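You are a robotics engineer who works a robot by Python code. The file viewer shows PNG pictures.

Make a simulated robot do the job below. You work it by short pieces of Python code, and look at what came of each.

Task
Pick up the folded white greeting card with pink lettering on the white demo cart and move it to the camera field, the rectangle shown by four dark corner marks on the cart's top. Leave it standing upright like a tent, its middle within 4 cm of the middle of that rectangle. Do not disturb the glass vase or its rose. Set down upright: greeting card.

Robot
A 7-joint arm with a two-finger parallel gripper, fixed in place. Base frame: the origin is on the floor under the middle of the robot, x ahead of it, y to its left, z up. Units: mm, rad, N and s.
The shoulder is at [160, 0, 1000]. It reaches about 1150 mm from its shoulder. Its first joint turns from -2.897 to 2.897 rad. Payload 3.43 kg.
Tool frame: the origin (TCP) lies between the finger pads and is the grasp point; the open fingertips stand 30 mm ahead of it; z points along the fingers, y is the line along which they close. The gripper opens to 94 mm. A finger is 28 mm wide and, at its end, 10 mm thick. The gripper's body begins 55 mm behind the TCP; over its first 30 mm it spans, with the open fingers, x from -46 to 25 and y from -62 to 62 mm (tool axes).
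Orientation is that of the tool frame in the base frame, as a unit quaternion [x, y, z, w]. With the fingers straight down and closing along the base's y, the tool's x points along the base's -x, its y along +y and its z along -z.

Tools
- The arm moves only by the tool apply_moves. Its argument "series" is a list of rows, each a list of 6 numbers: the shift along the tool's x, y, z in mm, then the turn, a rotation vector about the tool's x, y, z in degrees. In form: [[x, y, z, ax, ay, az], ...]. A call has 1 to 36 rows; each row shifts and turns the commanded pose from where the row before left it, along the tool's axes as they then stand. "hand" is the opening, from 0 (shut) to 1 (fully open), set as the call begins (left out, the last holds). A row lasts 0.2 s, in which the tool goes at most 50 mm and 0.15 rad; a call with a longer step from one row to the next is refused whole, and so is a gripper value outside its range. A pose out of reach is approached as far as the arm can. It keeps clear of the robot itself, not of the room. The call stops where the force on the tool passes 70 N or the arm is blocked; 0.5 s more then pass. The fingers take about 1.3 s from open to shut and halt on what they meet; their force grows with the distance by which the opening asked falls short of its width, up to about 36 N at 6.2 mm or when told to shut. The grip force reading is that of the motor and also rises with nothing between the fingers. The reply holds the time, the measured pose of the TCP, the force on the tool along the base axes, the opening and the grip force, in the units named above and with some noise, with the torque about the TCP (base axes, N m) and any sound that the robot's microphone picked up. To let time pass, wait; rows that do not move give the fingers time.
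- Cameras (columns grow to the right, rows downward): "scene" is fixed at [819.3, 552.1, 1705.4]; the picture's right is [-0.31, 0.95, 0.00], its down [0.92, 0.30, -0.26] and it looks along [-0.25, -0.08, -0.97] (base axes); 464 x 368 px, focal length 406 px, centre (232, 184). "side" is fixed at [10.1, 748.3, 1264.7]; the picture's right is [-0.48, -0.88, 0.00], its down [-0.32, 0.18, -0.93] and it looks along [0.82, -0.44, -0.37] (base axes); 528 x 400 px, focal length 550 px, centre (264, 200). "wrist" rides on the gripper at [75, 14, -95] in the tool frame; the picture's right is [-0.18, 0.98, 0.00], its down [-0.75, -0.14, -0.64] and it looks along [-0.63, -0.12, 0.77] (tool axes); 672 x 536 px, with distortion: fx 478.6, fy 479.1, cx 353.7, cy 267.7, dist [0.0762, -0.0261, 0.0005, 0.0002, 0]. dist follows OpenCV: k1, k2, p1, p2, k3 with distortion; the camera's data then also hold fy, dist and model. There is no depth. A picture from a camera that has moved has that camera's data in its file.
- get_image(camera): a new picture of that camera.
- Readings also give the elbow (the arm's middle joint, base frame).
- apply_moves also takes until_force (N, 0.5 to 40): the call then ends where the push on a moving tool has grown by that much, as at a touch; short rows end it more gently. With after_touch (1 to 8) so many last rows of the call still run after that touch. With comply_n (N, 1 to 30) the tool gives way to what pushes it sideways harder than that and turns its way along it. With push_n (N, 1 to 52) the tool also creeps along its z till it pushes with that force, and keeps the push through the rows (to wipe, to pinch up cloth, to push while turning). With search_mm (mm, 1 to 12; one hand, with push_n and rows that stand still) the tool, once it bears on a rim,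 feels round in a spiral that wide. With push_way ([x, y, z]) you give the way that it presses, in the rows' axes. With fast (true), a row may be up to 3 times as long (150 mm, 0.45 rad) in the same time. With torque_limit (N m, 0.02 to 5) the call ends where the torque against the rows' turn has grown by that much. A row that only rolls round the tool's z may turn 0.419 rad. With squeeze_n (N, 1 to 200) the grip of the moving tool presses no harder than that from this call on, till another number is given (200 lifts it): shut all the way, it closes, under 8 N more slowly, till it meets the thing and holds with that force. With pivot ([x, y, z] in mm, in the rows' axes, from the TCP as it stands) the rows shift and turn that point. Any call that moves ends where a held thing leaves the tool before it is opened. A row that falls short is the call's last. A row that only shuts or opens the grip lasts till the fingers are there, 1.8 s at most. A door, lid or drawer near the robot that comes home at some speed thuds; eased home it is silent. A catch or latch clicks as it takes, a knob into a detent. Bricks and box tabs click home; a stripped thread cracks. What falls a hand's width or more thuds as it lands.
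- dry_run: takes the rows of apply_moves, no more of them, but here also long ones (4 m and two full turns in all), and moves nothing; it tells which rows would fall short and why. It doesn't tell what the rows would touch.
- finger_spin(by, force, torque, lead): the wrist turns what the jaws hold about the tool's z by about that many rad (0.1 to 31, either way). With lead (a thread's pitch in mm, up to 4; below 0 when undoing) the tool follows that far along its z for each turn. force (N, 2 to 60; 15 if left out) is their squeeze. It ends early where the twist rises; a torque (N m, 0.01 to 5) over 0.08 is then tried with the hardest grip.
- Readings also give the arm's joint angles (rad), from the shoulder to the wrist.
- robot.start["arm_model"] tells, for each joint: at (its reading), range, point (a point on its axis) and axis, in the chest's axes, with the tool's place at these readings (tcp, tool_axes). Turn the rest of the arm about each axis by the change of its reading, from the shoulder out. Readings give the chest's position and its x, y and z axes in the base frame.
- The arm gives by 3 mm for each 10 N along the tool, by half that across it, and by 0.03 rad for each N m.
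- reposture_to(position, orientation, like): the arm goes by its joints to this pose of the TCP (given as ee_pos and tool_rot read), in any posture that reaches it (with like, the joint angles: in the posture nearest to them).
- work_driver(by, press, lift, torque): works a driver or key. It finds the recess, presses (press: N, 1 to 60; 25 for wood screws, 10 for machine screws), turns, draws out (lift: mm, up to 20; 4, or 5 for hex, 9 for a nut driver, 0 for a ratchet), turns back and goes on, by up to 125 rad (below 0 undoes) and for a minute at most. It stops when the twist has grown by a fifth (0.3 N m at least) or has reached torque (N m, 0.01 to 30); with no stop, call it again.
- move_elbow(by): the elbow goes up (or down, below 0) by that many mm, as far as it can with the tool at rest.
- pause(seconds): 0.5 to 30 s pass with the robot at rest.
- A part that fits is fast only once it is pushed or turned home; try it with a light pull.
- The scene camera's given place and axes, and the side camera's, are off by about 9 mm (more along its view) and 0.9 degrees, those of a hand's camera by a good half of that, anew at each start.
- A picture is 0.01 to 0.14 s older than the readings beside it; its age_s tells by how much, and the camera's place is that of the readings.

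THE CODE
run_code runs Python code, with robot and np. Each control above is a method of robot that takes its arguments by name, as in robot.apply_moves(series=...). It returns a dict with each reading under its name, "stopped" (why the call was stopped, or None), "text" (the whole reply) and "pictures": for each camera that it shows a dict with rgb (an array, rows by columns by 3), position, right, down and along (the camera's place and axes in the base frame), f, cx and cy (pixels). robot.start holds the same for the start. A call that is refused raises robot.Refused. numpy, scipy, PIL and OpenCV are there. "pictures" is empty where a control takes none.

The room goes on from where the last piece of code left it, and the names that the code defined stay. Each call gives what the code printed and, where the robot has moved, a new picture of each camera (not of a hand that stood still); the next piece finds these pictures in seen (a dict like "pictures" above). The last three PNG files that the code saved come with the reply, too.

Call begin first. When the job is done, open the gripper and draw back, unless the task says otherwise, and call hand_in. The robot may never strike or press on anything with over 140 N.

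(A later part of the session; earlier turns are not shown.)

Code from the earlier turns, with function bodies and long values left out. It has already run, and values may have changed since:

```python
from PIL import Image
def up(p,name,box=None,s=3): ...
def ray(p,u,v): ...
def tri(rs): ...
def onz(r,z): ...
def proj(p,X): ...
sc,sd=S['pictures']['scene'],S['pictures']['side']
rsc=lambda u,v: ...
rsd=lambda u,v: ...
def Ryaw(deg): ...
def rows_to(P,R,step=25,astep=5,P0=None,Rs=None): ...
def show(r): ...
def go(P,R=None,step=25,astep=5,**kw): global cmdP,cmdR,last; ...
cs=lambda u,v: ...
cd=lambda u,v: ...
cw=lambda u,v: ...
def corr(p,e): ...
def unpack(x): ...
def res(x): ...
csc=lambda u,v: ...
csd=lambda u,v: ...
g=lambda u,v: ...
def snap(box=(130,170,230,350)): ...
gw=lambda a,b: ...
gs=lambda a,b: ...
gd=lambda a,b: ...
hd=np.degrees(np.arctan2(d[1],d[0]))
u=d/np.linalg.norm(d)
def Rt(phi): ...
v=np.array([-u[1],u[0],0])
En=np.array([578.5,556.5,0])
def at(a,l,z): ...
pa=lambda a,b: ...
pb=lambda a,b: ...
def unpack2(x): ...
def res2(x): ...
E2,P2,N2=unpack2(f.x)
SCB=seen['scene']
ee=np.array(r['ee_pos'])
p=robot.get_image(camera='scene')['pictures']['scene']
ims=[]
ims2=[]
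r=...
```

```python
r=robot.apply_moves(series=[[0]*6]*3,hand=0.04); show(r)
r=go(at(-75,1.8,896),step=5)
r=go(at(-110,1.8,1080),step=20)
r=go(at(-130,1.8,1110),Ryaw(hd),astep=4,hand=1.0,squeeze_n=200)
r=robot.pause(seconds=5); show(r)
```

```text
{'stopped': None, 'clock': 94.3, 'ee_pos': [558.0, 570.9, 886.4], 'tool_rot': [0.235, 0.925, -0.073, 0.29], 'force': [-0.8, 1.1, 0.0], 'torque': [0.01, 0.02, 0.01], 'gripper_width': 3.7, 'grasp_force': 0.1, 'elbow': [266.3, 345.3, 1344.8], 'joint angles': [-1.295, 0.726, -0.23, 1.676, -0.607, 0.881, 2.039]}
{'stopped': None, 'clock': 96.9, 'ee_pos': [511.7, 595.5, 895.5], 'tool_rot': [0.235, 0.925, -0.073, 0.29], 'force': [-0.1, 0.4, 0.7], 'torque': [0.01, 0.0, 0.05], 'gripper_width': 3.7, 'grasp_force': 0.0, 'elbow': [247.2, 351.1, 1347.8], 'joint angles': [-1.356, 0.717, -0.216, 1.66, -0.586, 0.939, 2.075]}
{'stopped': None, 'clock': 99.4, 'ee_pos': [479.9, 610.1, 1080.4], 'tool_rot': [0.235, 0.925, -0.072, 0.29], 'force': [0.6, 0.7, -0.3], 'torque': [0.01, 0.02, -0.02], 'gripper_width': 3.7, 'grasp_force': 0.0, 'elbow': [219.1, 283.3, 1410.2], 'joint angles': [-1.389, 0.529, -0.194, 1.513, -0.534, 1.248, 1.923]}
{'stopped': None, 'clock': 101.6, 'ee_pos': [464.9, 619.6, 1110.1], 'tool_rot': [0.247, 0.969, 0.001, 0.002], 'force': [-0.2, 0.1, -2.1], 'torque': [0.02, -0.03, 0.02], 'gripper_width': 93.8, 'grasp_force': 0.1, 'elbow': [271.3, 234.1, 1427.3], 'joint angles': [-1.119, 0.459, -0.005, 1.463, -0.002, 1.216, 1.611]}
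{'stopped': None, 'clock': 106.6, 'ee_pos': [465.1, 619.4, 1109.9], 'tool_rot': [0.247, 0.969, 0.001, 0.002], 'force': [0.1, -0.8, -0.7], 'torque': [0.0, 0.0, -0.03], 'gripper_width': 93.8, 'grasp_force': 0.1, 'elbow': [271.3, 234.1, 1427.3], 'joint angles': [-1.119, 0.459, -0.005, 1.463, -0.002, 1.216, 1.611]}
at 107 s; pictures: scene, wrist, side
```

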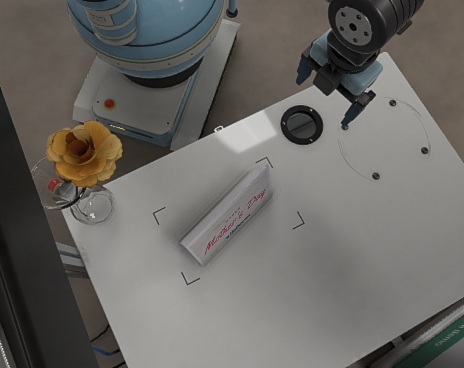

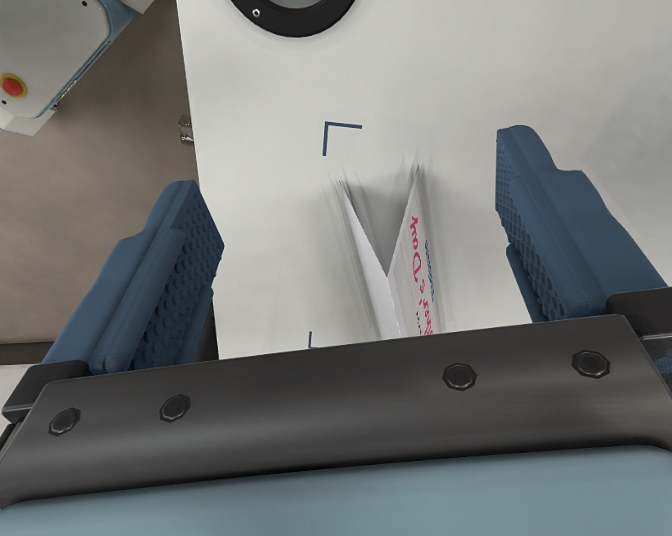

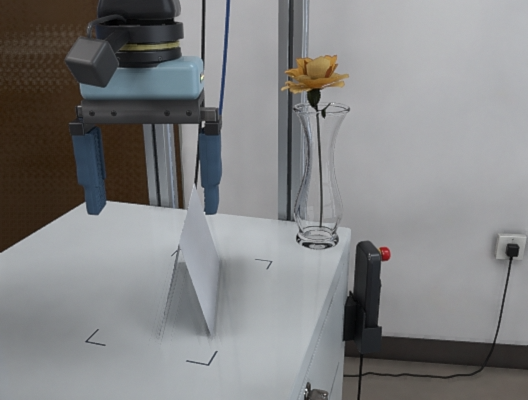

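```python
s2=corr(sc,E2[0]); d2=corr(sd,E2[1]); w2=corr(seen['wrist'],E2[2])
qa,e1=tri([ray(s2,269,164.5),ray(d2,180,246),ray(w2,387,277)]); qb,e2=tri([ray(s2,186,245),ray(d2,195,183)])
cf=sum(P2[n] for n in 'ABCD')/4
print(qa,e1,qb,e2,'offset',((qa+qb)/2-cf)[:2])
print('base',np.linalg.norm(onz(ray(w2,341,181),848)-onz(ray(w2,416,165),848)))
A=np.hstack([sd['rgb'][40:260,270:370],seen['side']['rgb'][40:260,270:370]])
B=np.vstack([sc['rgb'][115:225,20:130],seen['scene']['rgb'][115:225,20:130]])
Image.fromarray(np.hstack([A,B])).resize((310*4,880),Image.BICUBIC).save('a.png')
up(seen['scene'],'b.png',(140,140,320,300),5)
```

```text
[576.9 557.9 980.6] [1.8, 1.9, 1.6] [765.5 461.7 984.2] [0.2, 0.2] offset [-2.4 -2.6]
base 65.64334440020927
at 107 s; pictures: a.png, b.png
```

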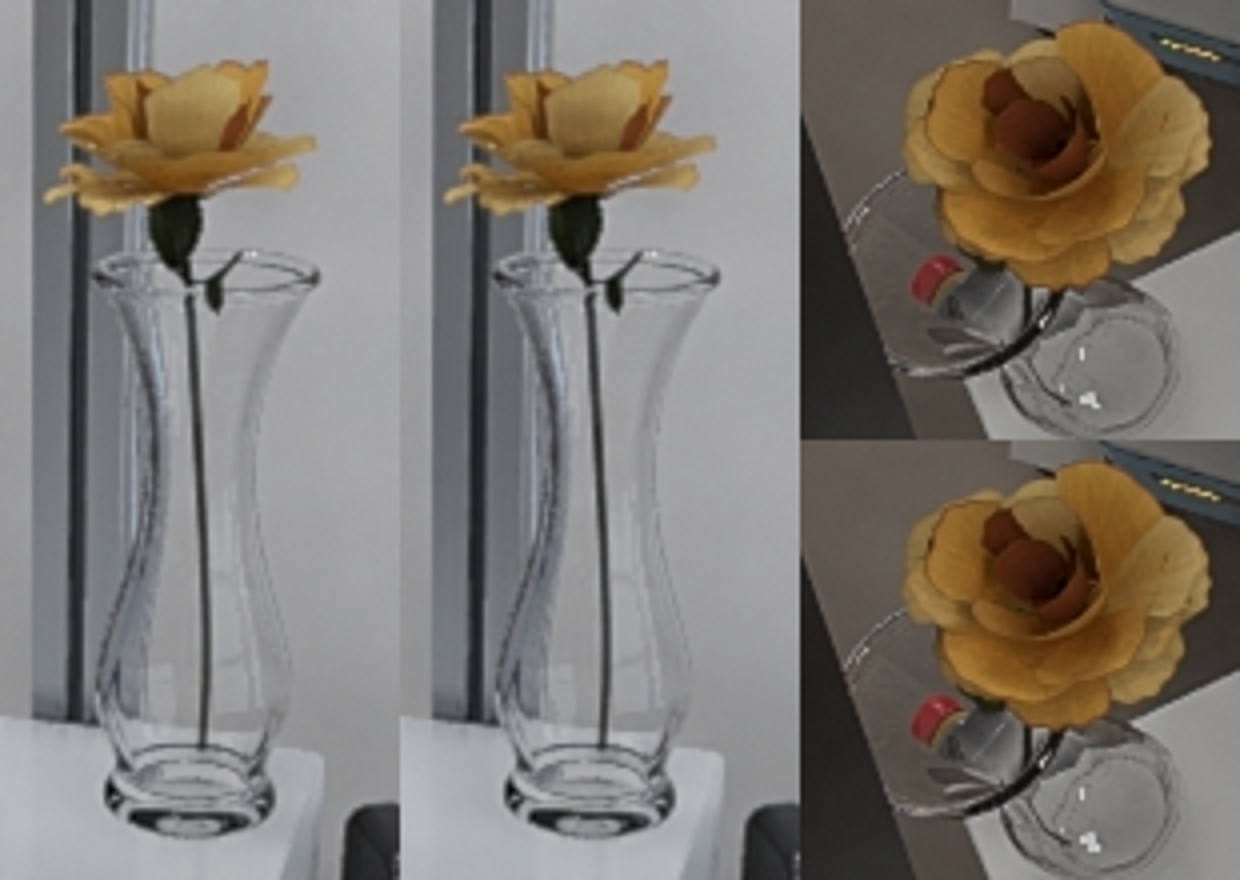

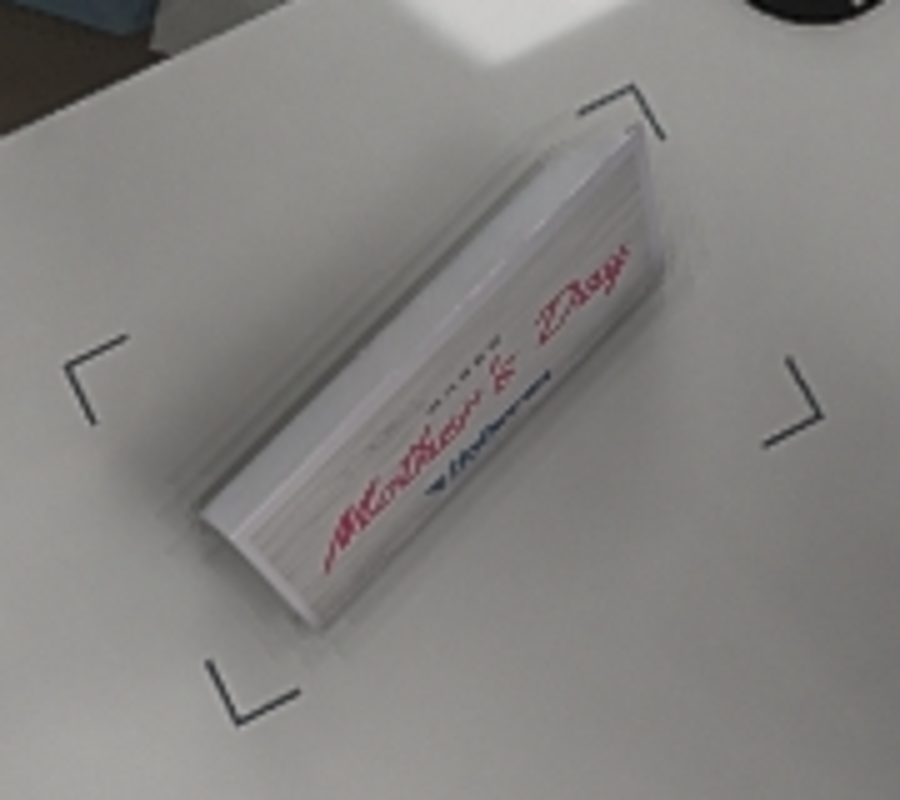

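Request:
hand_in()

```text
Handed in.
```

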